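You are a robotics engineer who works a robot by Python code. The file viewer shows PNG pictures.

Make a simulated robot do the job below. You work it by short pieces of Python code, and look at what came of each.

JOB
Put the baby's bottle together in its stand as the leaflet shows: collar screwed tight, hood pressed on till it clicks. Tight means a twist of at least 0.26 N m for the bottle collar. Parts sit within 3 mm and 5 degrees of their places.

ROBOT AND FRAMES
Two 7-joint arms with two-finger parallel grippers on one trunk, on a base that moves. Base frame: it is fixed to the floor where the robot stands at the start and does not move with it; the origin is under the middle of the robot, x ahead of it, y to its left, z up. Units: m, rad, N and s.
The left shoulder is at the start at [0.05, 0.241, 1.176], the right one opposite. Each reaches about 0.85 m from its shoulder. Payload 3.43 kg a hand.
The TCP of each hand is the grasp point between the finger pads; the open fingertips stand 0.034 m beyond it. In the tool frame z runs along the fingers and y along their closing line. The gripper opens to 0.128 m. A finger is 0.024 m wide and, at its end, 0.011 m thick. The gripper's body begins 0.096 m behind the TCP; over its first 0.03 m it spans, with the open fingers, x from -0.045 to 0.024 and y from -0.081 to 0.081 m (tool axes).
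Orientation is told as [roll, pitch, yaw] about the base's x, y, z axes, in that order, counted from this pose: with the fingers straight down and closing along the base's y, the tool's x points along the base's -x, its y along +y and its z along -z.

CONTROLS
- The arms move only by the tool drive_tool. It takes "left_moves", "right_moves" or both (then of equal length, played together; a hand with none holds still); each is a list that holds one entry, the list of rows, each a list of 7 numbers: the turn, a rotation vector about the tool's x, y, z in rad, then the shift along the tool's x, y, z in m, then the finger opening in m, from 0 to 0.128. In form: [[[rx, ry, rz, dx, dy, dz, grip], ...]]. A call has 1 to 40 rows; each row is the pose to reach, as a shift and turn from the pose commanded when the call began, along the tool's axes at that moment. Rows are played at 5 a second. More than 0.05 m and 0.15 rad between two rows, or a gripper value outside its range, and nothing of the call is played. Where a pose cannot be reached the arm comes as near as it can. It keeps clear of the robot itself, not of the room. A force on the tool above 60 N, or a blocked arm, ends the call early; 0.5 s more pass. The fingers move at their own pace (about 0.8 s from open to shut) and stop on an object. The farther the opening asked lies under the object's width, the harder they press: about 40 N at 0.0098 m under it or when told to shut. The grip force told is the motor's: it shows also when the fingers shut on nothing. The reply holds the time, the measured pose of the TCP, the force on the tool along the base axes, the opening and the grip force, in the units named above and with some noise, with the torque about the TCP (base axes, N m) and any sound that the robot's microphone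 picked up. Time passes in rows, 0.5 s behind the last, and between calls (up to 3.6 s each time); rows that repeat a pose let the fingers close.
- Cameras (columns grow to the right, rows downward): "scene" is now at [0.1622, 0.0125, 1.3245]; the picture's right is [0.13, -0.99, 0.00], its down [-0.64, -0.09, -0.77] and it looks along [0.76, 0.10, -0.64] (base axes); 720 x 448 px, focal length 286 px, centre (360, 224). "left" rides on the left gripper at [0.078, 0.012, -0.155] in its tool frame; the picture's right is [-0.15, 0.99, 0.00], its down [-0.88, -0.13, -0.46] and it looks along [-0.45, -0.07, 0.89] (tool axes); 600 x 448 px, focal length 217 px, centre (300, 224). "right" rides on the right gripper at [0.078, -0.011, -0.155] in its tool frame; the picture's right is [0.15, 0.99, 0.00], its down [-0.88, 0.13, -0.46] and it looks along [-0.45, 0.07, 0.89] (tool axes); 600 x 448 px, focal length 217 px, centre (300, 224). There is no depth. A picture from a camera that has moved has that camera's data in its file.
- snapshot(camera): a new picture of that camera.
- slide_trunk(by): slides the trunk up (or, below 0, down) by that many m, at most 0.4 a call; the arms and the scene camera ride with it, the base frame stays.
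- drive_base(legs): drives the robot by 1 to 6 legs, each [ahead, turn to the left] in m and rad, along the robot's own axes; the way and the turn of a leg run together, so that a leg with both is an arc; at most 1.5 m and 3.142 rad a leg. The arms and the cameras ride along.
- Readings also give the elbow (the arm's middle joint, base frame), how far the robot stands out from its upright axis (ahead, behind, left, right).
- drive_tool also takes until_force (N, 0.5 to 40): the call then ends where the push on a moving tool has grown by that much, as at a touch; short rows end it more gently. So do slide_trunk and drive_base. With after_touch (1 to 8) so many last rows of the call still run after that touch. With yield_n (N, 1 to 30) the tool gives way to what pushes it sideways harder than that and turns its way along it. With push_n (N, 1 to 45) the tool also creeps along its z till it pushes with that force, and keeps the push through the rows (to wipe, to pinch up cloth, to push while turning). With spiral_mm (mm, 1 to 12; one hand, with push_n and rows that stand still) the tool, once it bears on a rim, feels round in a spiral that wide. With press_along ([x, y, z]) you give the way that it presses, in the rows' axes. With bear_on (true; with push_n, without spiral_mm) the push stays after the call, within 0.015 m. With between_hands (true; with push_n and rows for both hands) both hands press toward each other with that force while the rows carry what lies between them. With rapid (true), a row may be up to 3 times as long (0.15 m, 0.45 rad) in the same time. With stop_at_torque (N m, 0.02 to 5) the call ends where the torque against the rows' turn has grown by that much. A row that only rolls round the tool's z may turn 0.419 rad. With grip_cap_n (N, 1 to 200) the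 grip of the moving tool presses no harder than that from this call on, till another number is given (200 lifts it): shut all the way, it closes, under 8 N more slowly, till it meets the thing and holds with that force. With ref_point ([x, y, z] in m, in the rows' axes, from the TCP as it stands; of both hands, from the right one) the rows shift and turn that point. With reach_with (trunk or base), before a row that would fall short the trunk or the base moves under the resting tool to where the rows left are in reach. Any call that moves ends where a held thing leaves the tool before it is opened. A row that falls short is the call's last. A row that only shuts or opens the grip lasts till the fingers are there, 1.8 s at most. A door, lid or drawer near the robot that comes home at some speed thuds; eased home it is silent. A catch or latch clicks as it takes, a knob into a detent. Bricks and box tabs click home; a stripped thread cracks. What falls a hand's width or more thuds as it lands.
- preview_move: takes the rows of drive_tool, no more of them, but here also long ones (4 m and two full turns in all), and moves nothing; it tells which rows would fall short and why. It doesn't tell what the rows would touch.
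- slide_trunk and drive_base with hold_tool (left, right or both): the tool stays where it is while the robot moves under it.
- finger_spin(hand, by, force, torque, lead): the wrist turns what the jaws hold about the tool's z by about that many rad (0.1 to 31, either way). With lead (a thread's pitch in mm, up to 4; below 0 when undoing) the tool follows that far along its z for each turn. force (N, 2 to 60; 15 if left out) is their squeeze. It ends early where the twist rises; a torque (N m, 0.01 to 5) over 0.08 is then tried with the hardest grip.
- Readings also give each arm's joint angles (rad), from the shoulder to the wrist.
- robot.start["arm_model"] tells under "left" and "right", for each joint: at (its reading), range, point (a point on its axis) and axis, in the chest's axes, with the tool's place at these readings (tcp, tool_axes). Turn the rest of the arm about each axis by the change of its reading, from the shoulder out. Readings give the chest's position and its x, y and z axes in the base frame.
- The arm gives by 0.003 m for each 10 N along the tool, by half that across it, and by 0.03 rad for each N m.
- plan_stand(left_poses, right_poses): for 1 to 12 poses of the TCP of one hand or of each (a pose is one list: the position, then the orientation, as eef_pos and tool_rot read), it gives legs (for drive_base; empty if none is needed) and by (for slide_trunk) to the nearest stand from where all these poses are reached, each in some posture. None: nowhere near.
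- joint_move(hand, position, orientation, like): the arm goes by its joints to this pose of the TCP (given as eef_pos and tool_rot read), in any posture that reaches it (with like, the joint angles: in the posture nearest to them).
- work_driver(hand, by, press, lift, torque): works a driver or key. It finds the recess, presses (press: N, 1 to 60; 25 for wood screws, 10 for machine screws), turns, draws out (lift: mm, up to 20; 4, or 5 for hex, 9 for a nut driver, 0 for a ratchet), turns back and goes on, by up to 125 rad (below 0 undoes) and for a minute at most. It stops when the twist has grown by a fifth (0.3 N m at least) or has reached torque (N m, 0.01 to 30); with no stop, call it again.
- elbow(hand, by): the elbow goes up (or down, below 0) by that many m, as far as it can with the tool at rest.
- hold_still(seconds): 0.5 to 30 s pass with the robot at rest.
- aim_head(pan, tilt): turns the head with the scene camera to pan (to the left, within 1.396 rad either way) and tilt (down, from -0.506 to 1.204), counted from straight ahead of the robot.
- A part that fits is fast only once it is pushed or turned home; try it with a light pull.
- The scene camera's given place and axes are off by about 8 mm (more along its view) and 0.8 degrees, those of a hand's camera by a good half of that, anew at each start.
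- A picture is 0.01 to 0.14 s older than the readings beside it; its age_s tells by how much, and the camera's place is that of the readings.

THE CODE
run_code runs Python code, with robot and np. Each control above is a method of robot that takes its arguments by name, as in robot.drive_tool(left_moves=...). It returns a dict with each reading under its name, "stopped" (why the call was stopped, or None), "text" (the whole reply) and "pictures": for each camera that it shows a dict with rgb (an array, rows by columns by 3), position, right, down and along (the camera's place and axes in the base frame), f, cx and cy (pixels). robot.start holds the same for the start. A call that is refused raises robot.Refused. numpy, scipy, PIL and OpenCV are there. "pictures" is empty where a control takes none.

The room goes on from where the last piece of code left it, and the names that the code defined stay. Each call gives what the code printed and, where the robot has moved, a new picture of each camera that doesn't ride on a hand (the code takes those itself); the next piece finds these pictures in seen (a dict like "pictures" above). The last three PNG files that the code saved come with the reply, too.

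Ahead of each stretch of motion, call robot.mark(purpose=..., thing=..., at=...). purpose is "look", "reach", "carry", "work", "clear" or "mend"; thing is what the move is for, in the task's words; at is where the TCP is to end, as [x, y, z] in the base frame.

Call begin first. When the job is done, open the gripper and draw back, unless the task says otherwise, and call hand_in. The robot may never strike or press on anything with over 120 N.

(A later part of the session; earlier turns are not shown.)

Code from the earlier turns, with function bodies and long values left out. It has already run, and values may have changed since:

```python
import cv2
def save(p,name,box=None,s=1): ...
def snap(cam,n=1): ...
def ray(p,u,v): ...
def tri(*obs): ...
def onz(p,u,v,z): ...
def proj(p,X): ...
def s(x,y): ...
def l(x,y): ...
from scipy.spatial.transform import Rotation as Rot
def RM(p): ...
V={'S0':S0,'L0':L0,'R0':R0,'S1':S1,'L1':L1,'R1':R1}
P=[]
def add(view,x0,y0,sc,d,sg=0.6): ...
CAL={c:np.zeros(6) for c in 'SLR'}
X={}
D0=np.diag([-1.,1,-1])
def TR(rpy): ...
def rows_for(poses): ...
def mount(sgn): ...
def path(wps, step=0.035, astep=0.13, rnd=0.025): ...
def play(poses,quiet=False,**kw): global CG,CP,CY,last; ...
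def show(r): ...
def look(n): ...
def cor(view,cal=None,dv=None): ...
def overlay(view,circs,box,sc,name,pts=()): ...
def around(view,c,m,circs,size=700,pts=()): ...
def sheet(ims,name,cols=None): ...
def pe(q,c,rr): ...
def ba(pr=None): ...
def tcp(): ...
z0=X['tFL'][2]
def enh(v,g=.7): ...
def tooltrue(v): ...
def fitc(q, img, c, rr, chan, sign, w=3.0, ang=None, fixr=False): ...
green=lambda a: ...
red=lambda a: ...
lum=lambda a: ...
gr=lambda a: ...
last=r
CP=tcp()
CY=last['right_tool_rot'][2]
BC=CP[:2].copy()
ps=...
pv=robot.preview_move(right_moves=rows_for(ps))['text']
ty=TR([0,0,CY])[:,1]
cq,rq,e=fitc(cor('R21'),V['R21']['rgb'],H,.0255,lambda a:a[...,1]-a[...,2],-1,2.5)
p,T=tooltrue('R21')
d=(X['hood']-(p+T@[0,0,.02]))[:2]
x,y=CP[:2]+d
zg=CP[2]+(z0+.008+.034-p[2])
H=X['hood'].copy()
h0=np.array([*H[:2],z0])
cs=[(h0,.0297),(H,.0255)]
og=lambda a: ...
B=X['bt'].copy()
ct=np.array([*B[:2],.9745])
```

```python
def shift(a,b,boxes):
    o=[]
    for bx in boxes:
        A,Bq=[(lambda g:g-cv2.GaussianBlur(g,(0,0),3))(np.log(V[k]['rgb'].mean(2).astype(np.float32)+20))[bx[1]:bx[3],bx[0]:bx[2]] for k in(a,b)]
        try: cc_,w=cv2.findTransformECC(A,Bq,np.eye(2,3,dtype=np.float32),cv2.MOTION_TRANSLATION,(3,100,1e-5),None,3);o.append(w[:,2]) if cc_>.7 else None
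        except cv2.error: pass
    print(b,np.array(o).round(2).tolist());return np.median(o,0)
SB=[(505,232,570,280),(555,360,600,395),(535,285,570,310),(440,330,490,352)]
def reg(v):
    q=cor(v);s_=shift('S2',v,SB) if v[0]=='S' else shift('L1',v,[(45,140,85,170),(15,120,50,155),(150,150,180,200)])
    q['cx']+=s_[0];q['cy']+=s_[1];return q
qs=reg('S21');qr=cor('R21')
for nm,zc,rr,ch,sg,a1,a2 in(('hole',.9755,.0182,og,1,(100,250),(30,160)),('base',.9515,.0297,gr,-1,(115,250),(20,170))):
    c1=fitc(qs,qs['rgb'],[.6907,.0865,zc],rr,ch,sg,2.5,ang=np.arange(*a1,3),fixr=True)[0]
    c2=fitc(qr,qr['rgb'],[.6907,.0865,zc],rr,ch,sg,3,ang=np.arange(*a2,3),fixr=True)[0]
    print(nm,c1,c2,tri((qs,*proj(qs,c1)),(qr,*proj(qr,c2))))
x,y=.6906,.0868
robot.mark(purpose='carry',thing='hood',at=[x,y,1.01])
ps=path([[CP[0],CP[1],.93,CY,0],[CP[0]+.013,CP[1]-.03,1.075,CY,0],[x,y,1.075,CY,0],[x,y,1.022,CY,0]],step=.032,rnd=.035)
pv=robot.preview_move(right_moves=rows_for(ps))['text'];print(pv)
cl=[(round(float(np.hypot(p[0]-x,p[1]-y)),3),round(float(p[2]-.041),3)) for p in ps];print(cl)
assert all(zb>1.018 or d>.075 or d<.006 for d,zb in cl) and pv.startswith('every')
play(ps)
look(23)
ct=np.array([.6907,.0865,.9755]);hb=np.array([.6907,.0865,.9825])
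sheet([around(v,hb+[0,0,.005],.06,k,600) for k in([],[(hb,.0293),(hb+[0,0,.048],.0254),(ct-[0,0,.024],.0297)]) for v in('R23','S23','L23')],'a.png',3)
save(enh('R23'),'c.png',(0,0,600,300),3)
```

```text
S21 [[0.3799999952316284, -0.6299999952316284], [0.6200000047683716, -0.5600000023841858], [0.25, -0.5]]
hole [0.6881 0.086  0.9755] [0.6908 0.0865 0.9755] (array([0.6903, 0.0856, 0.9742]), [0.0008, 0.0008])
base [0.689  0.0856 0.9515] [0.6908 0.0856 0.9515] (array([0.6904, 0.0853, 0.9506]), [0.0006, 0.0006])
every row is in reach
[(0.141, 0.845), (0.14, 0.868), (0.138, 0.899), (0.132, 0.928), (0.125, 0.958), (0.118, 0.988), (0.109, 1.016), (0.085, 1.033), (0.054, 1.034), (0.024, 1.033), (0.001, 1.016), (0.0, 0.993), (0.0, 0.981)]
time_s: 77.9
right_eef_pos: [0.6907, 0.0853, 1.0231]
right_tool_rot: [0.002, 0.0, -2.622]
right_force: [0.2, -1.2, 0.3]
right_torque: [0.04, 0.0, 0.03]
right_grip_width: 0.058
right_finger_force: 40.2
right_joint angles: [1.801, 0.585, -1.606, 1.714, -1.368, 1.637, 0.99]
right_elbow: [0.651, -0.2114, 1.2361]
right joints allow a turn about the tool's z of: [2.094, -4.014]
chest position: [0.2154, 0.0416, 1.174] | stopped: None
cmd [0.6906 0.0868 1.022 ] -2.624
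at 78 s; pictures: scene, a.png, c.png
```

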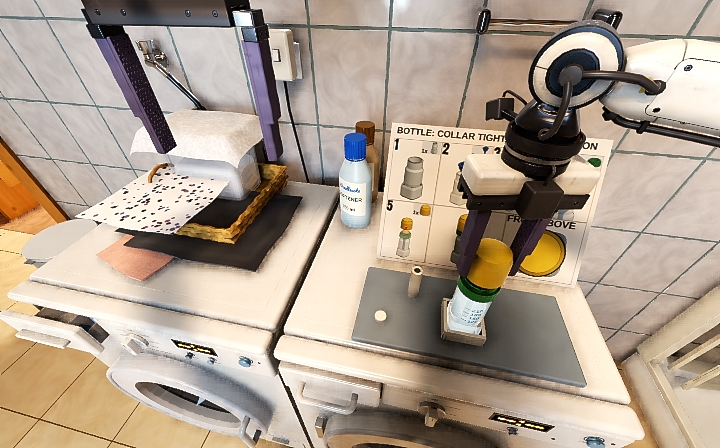

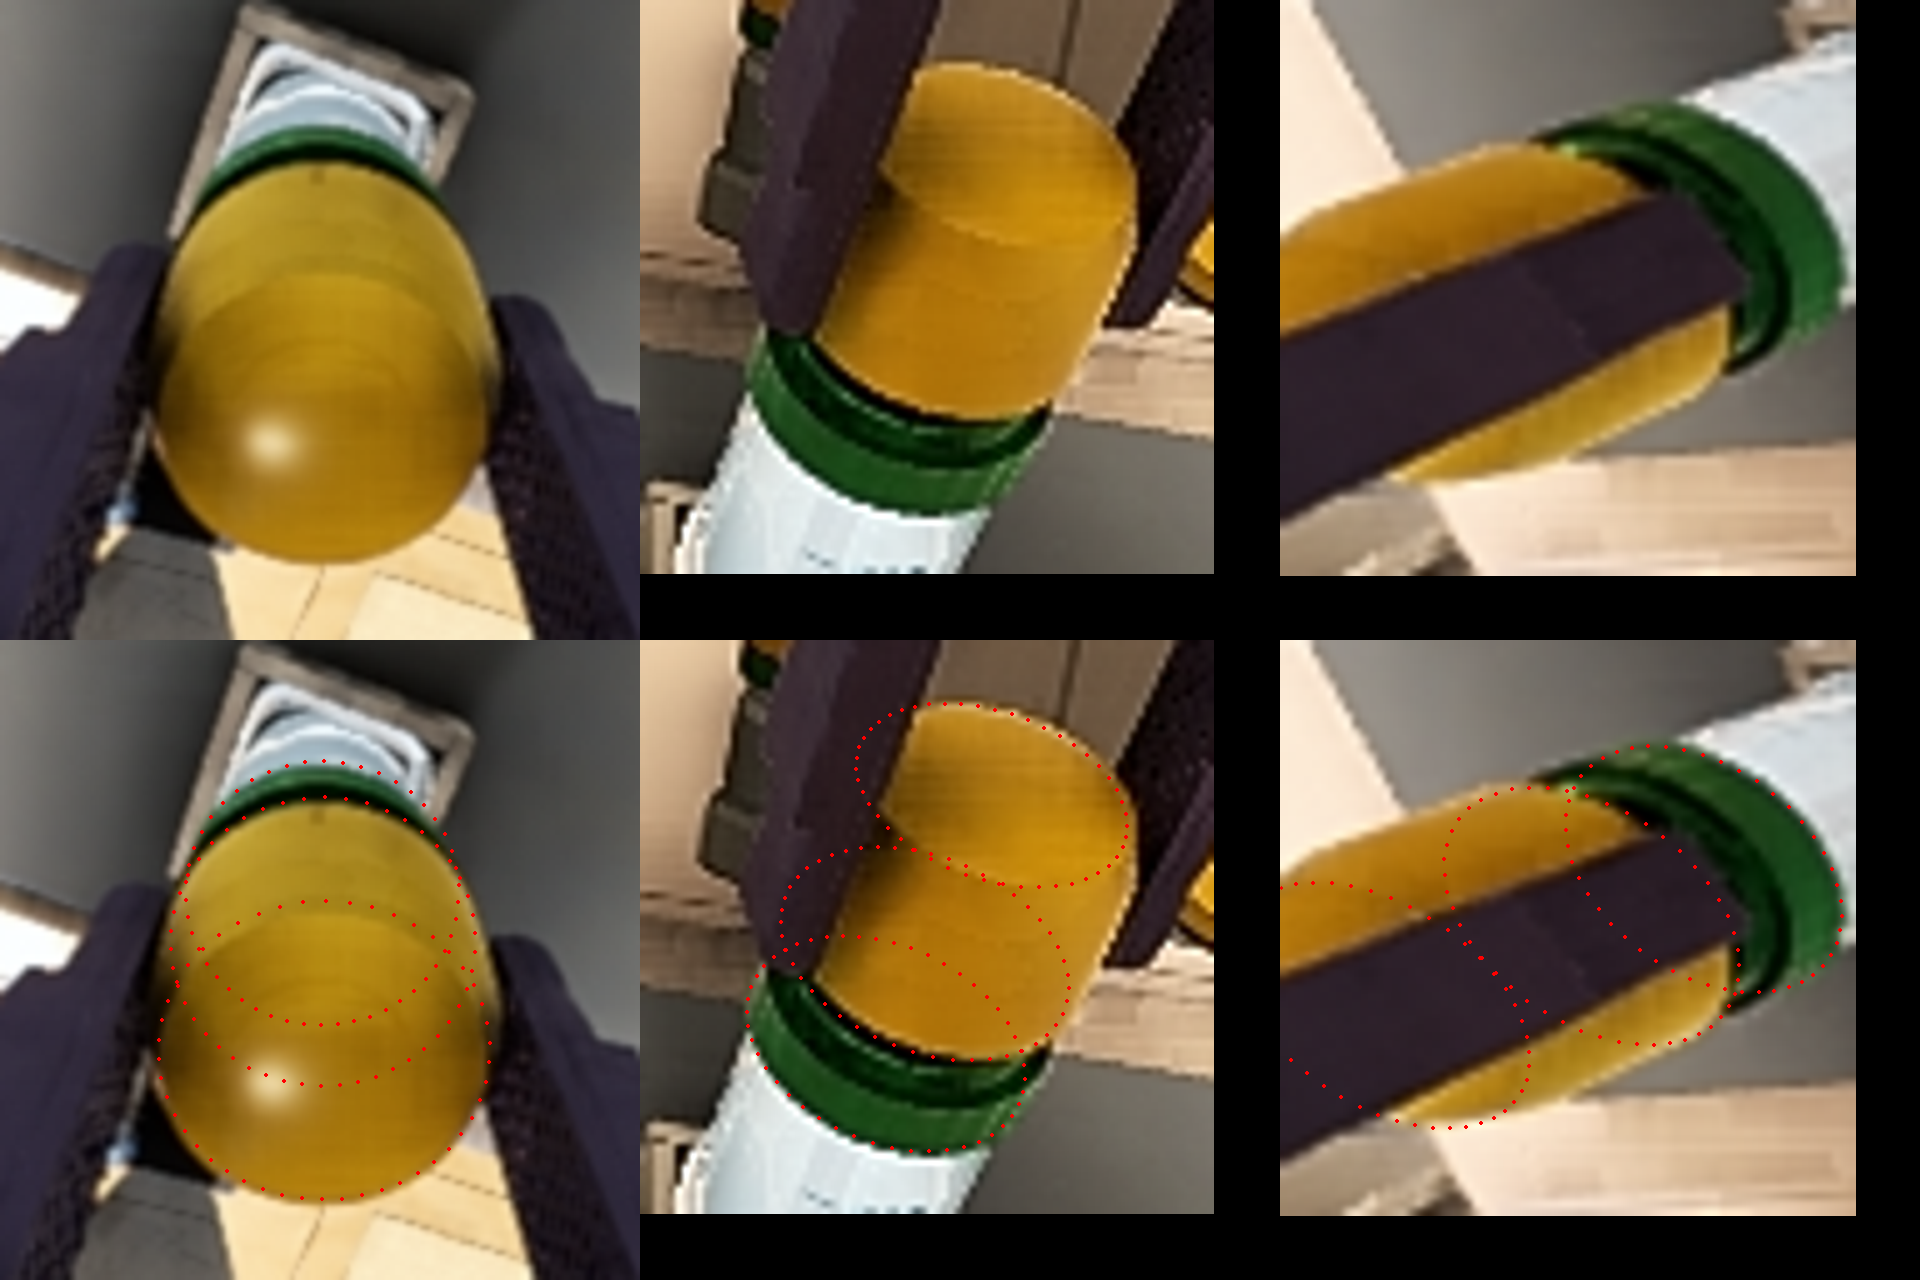

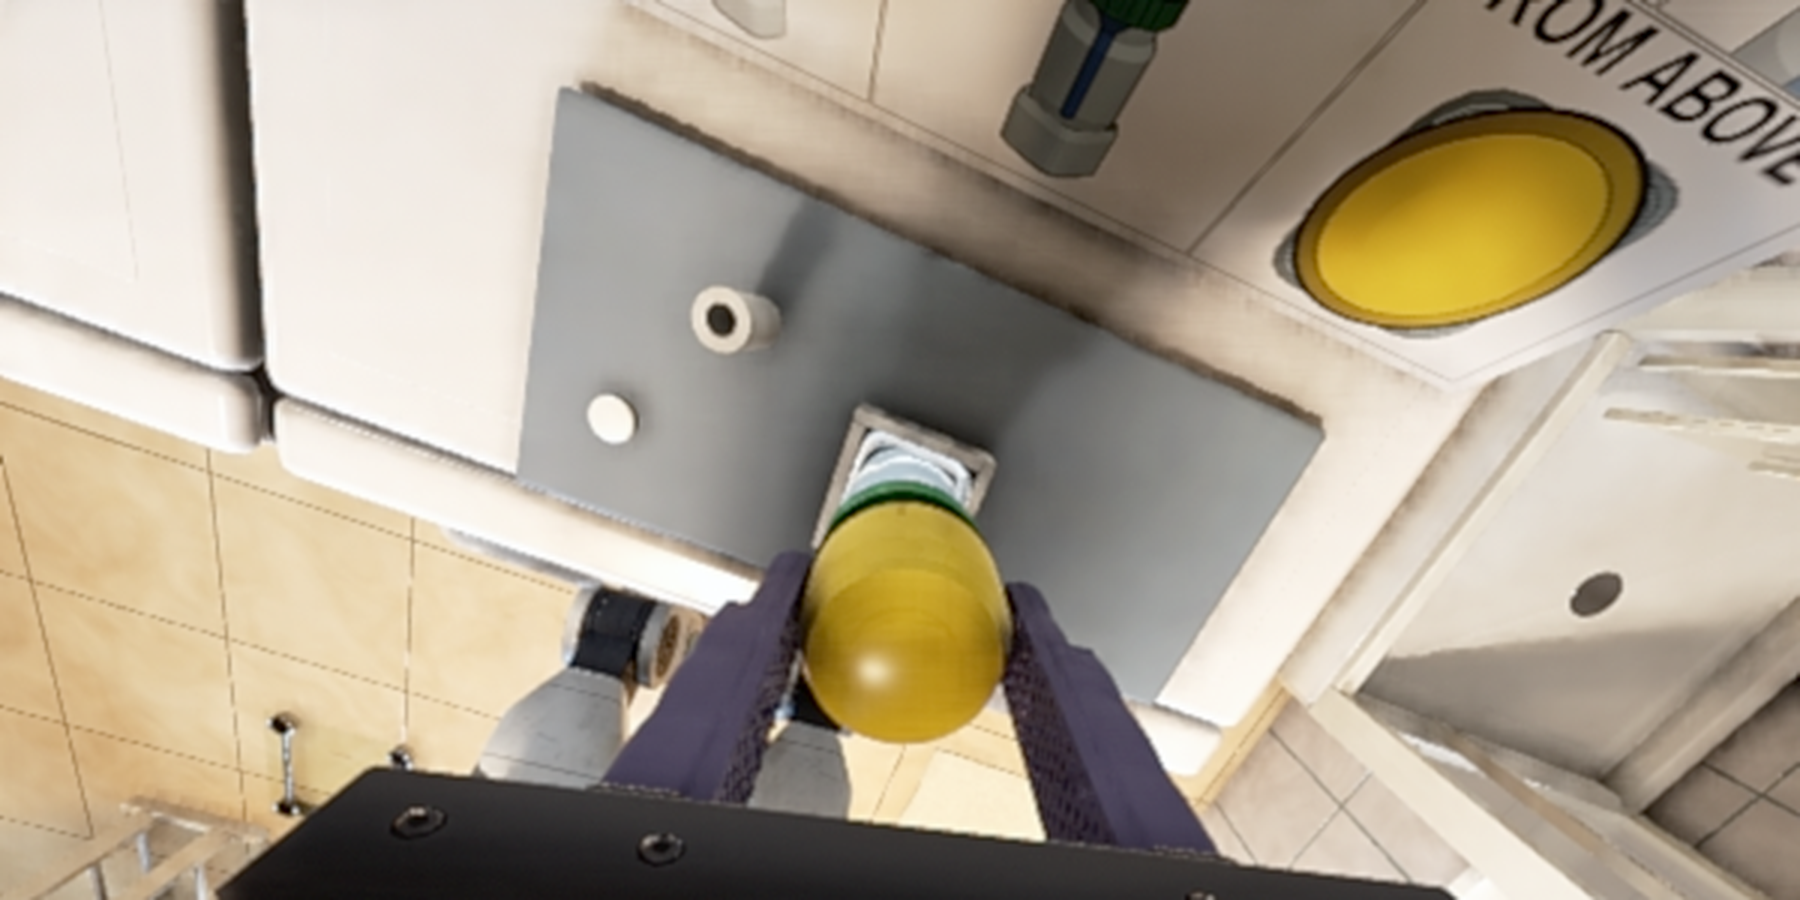

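```python
qs,ql,qr=reg('S23'),reg('L23'),cor('R23')
yl=lambda a:a[...,0]-a[...,2]
def multi(zc,rr,chs,angs):
    ob=[]
    for q,ch,an in zip((qs,ql,qr),chs,angs):
        c1,_,e=fitc(q,q['rgb'],[.6905,.0858,zc],rr,ch,-1,2.5,ang=an,fixr=True);print('  ',c1,round(e,2));ob.append((q,*proj(q,c1)))
    return tri(*ob)
nb=lambda a:-a[...,2]**.8
print('collar base',multi(.951,.0295,(nb,nb,nb),(np.arange(120,245,3),np.arange(60,180,3),np.arange(-25,80,3))))
print('hood base',multi(.982,.0292,(yl,yl,yl),(np.arange(150,235,3),np.r_[40:90:2,160:200:2],np.arange(-25,80,3))))
print(fitc(cor('Rt'),V['R23']['rgb'],[0,0,-.006],.0255,lambda a:a[...,0]-a[...,2],-1,2,ang=np.arange(110,240,3),fixr=True),fitc(cor('Rt'),V['R22']['rgb'],[0,0,-.006],.0255,lambda a:a[...,0]-a[...,2],-1,2,ang=np.arange(110,240,3),fixr=True))
sheet([around(v,h0,.04,[(h0,.01)],500) for v in('R23','S23','L23')],'a.png',3)
```

```text
S23 [[0.5600000023841858, -0.5600000023841858], [0.20999999344348907, -0.49000000953674316]]
L23 [[-0.4099999964237213, -0.20000000298023224], [-0.17000000178813934, -0.25], [-0.23999999463558197, -0.28999999165534973]]
   [0.6886 0.0859 0.951 ] 0.17
   [0.6907 0.0872 0.951 ] 0.14
   [0.6894 0.0869 0.951 ] 0.08
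collar base (array([0.6899, 0.0866, 0.9504]), [0.0009, 0.0011, 0.0007])
   [0.6911 0.0849 0.982 ] 0.16
   [0.6914 0.0853 0.982 ] 0.25
   [0.6903 0.0862 0.982 ] 0.14
hood base (array([0.6907, 0.0857, 0.9825]), [0.0008, 0.0004, 0.0007])
(array([ 0.0001, -0.0005, -0.006 ]), np.float64(0.0255), np.float64(0.19952647404086754)) (array([-0.0003,  0.    , -0.006 ]), np.float64(0.0255), np.float64(0.1421253119143276))
at 78 s; pictures: a.png
```

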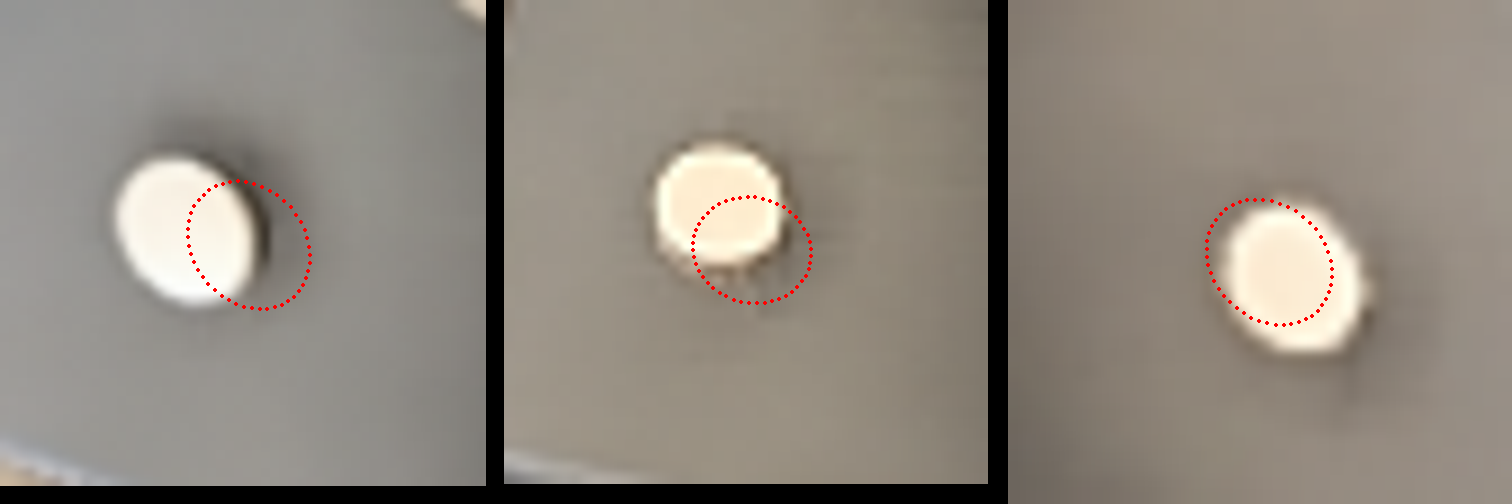

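```python
x,y=CP[:2]+[-.0005,.0005];cy=CY
robot.mark(purpose='work',thing='hood',at=[x,y,1.007])
zs=[1.019,1.016,1.014,1.012,1.010,1.008,1.006,1.004,1.002]
play([[x,y,z,CY,0] for z in zs],until_force=8)
look(24)
hb=np.array([.6902,.0862,tcp()[2]-.0405])
sheet([around(v,hb+[0,0,.005],.06,k,600) for k in([],[(hb,.0293),(hb+[0,0,.048],.0254),([.6902,.0862,.9505],.0297)]) for v in('R24','S24','L24')],'a.png',3)
```

```text
time_s: 80.0
right_eef_pos: [0.6898, 0.0871, 1.0049]
right_tool_rot: [0.0, 0.003, -2.623]
right_force: [0.4, -0.6, 5.3]
right_torque: [0.01, 0.06, 0.03]
right_grip_width: 0.058
right_finger_force: 39.6
right_joint angles: [1.772, 0.588, -1.62, 1.726, -1.396, 1.606, 0.997]
right_elbow: [0.654, -0.2125, 1.2265]
right joints allow a turn about the tool's z of: [2.269, -4.014]
chest position: [0.2151, 0.0414, 1.1741]
heard: snap | stopped: None
cmd [0.6901 0.0873 1.002 ] -2.624
at 80 s; pictures: scene, a.png
```

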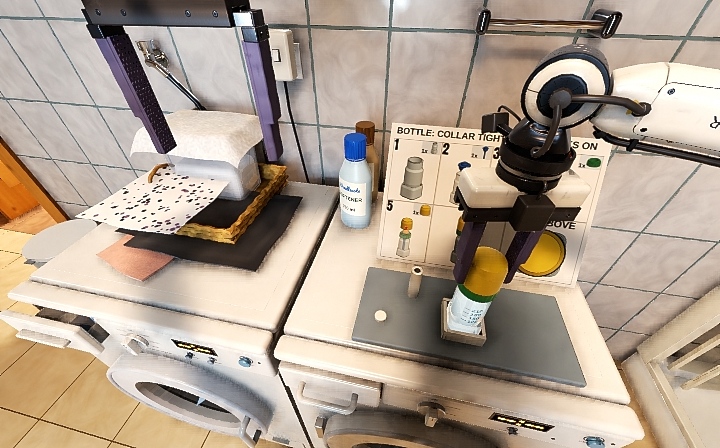

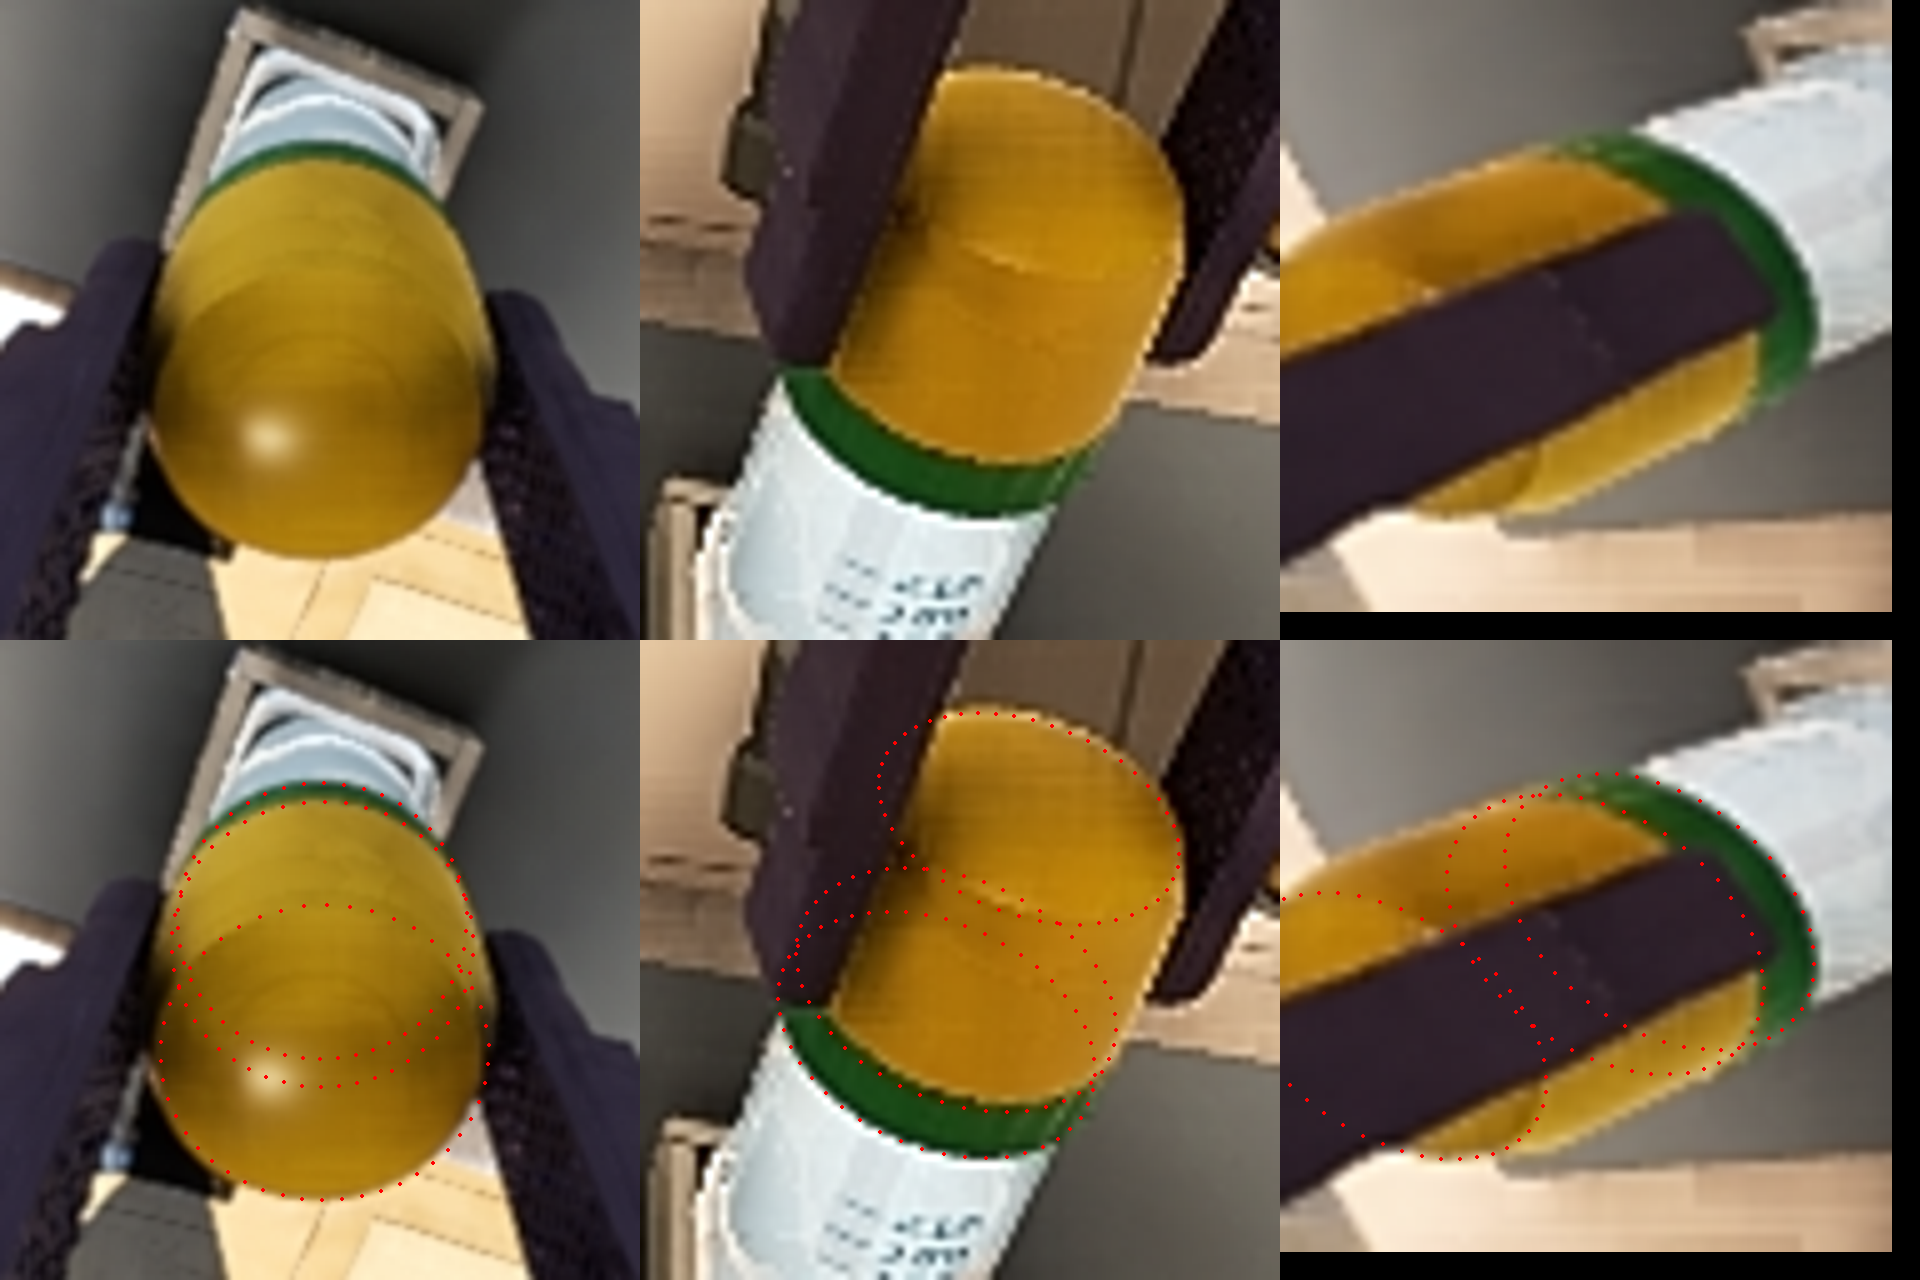

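```python
robot.mark(purpose='work',thing='hood',at=[x,y,1.009])
play([[x,y,z,CY,0] for z in (1.004,1.006,1.008)],until_force=8)
look(25)
sheet([around(c+n,hb-[0,0,.02],.07,[(hb+[0,0,.0015],.0293),([.6902,.0862,.9505],.0297)],700) for n in('24','25') for c in 'SL'],'a.png',2)
```

```text
time_s: 80.9
right_eef_pos: [0.6901, 0.0869, 1.0081]
right_tool_rot: [0.0, 0.001, -2.623]
right_force: [0.4, 1.0, -2.0]
right_torque: [0.07, 0.0, 0.0]
right_grip_width: 0.058
right_finger_force: 40.0
right_joint angles: [1.775, 0.588, -1.616, 1.724, -1.393, 1.613, 0.997]
right_elbow: [0.6539, -0.2118, 1.2276]
right joints allow a turn about the tool's z of: [2.269, -4.014]
chest position: [0.2155, 0.0416, 1.1739] | stopped: None
cmd [0.6901 0.0873 1.008 ] -2.624
at 81 s; pictures: scene, a.png
```

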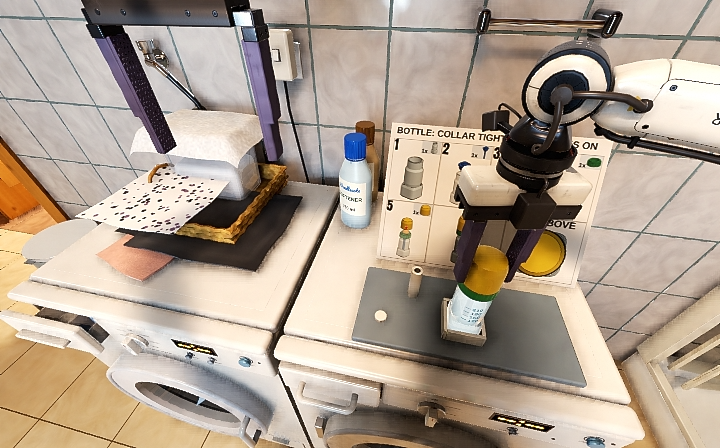

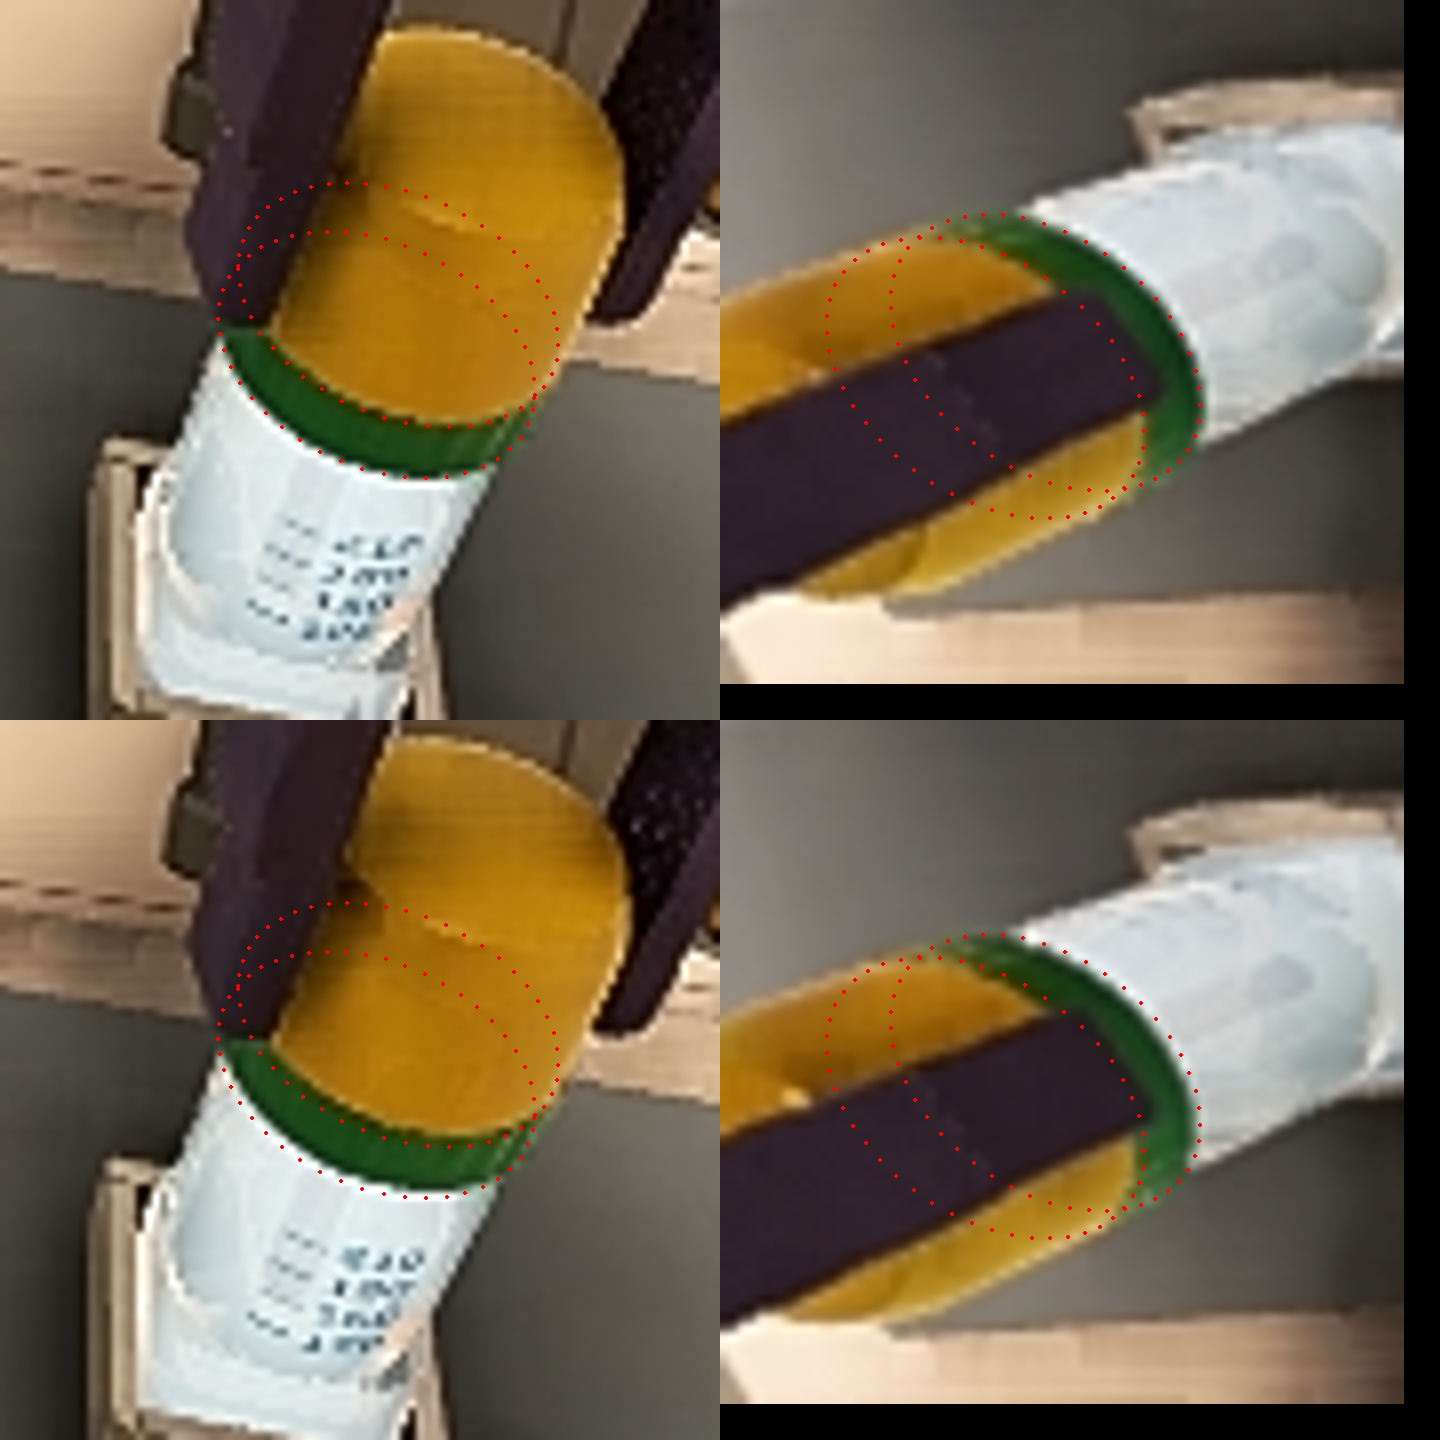

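```python
robot.mark(purpose='carry',thing="baby's bottle",at=[x,y,1.004])
r=play([[x,y,z,CY,0] for z in (1.0055,1.0035,1.0022)])
assert r['right_force'][2]>1
robot.mark(purpose='clear',thing='hood',at=[.62,-.02,1.13])
play([[x,y,1.0035,CY,.085]])
ps=path([[x,y,1.11,CY,.09],[.62,-.02,1.13,CY,.10]],step=.032,rnd=.035)
pv=robot.preview_move(right_moves=rows_for(ps))['text'];print(pv)
assert pv.startswith('every')
play(ps)
look(26)
c=np.array([.69,.0865,.93])
ax=[([.69,.0865,z],rr) for z,rr in((.9505,.0297),(.966,.0293),(1.014,.0254))]
sheet([around(v,c,.11,k,600) for k in([],ax) for v in('S26','L26','R26')],'a.png',3)
```

```text
time_s: 81.8
right_eef_pos: [0.6892, 0.0877, 1.0047]
right_tool_rot: [0.0, 0.001, -2.623]
right_force: [0.4, -1.8, 5.9]
right_torque: [0.0, 0.06, 0.04]
right_grip_width: 0.058
right_finger_force: 39.5
right_joint angles: [1.77, 0.586, -1.618, 1.724, -1.398, 1.607, 0.997]
right_elbow: [0.6561, -0.2102, 1.2253]
right joints allow a turn about the tool's z of: [2.269, -4.014]
chest position: [0.2151, 0.0414, 1.1741] | stopped: None
cmd [0.6901 0.0873 1.0022] -2.624
time_s: 82.4
right_eef_pos: [0.6902, 0.0871, 1.003]
right_tool_rot: [0.0, 0.001, -2.623]
right_force: [-0.6, -0.9, 0.1]
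right_torque: [0.01, 0.0, -0.01]
right_grip_width: 0.0848
right_finger_force: 0.0
right_joint angles: [1.768, 0.586, -1.62, 1.726, -1.4, 1.606, 0.997]
right_elbow: [0.6554, -0.2116, 1.2272]
right joints allow a turn about the tool's z of: [2.269, -4.014]
chest position: [0.2156, 0.0416, 1.1738] | stopped: None
cmd [0.6901 0.0873 1.0035] -2.624
every row is in reach
time_s: 85.0
right_eef_pos: [0.6189, -0.0202, 1.13]
right_tool_rot: [-0.005, 0.0, -2.623]
right_force: [-0.1, -0.6, -0.9]
right_torque: [0.0, 0.03, 0.0]
right_grip_width: 0.1009
right_finger_force: 0.0
right_joint angles: [2.058, 0.89, -1.478, 2.018, -1.075, 1.843, 1.073]
right_elbow: [0.6079, -0.3087, 1.2733]
right joints allow a turn about the tool's z of: [2.094, -4.014]
chest position: [0.215, 0.042, 1.1751] | stopped: None
cmd [ 0.62 -0.02  1.13] -2.624
at 85 s; pictures: scene, a.png
```

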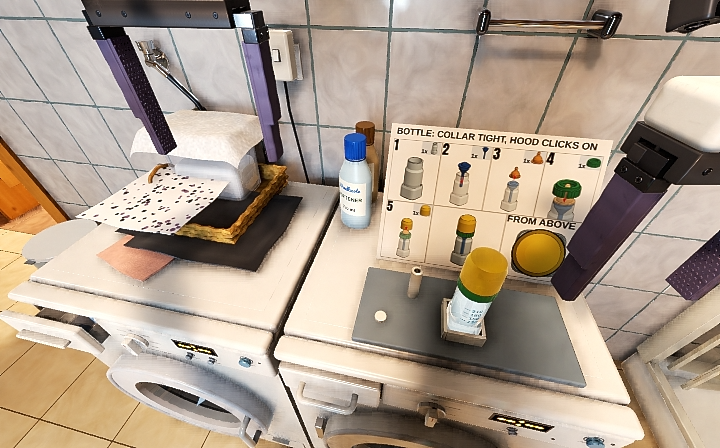

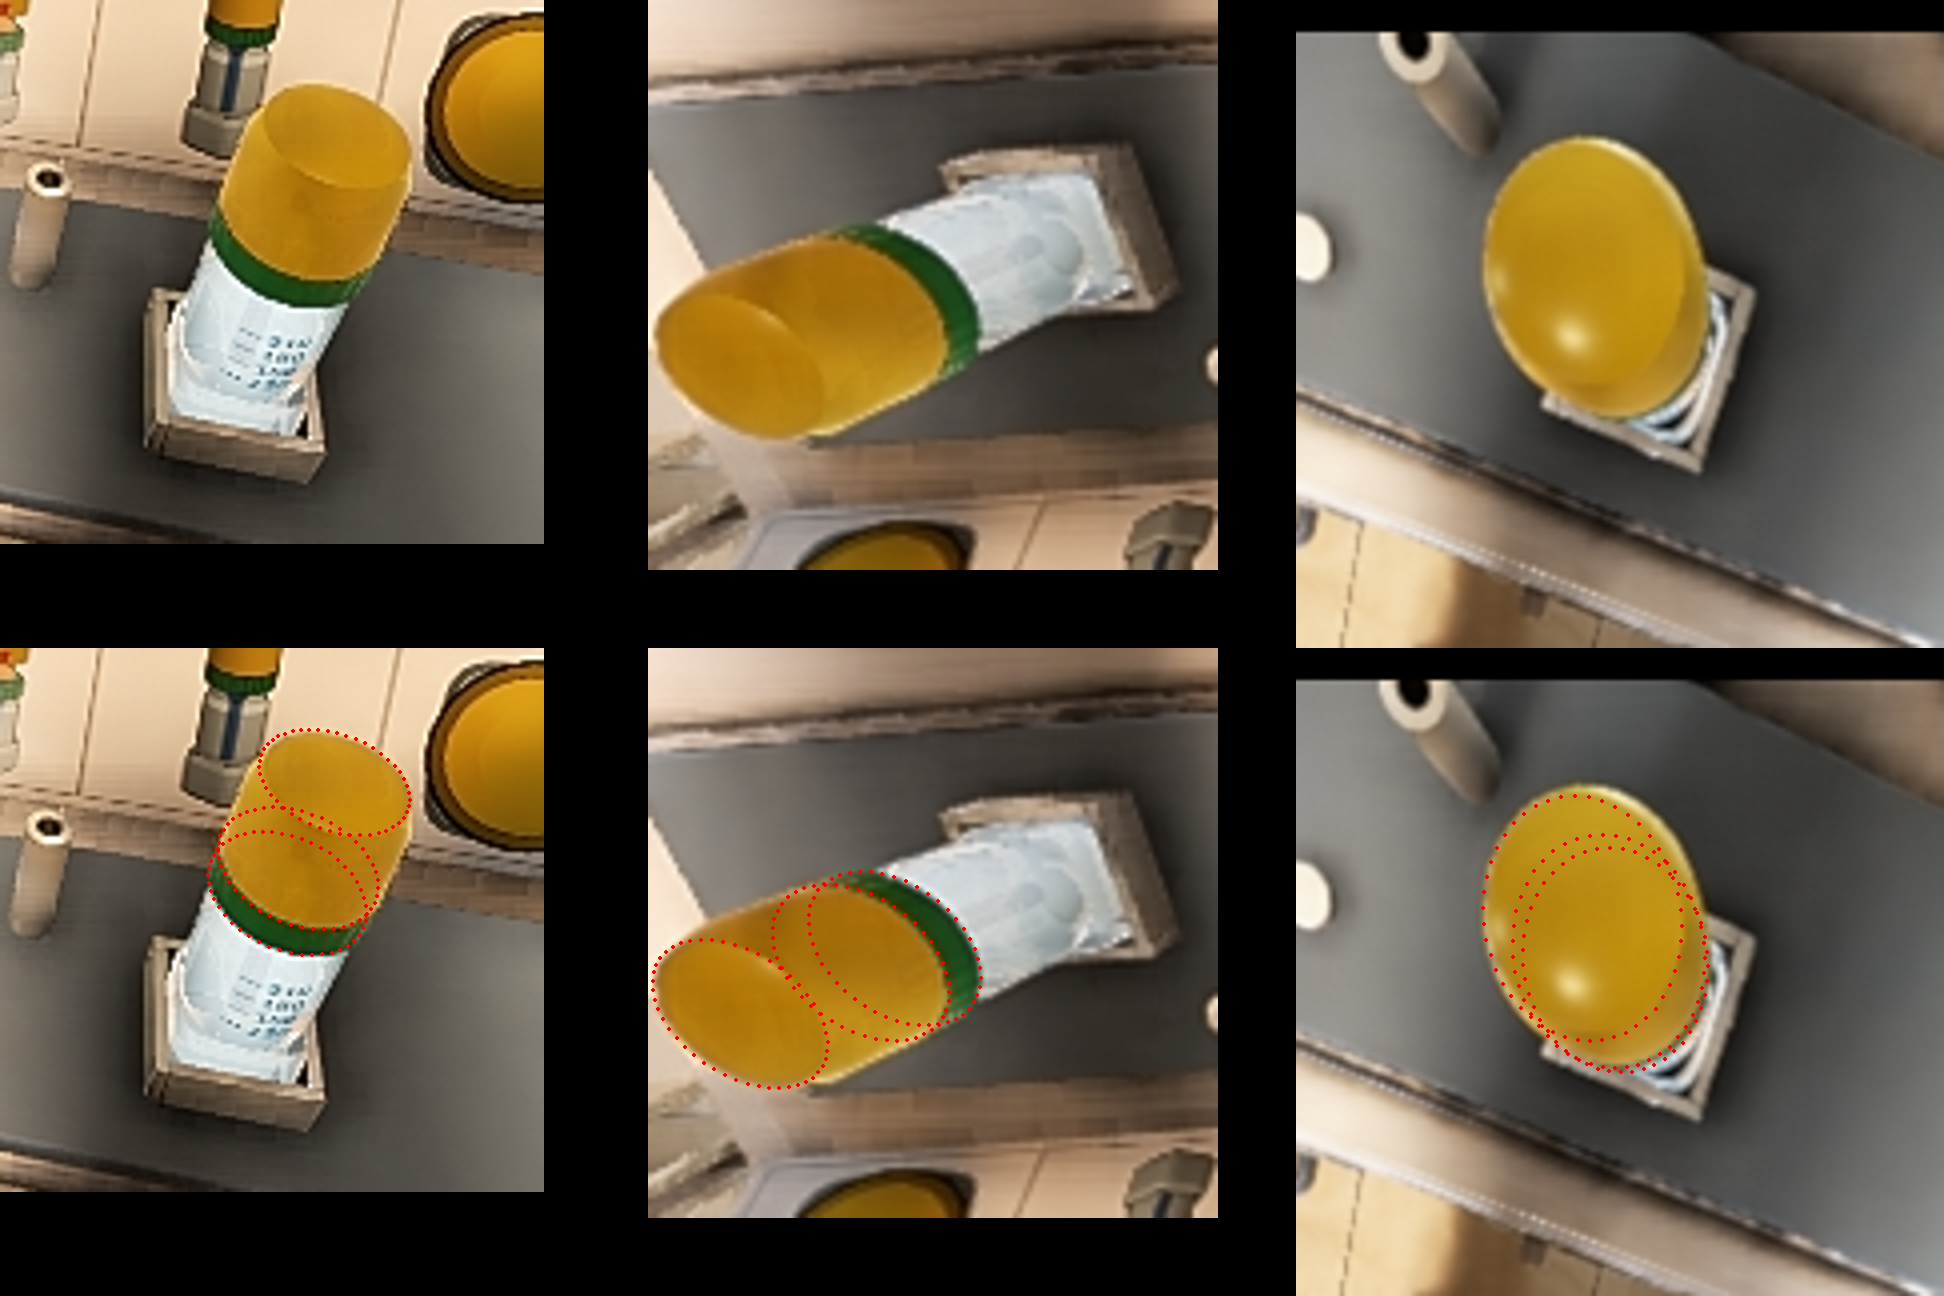

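Request:
hand_in()

```text
Handed in.
```

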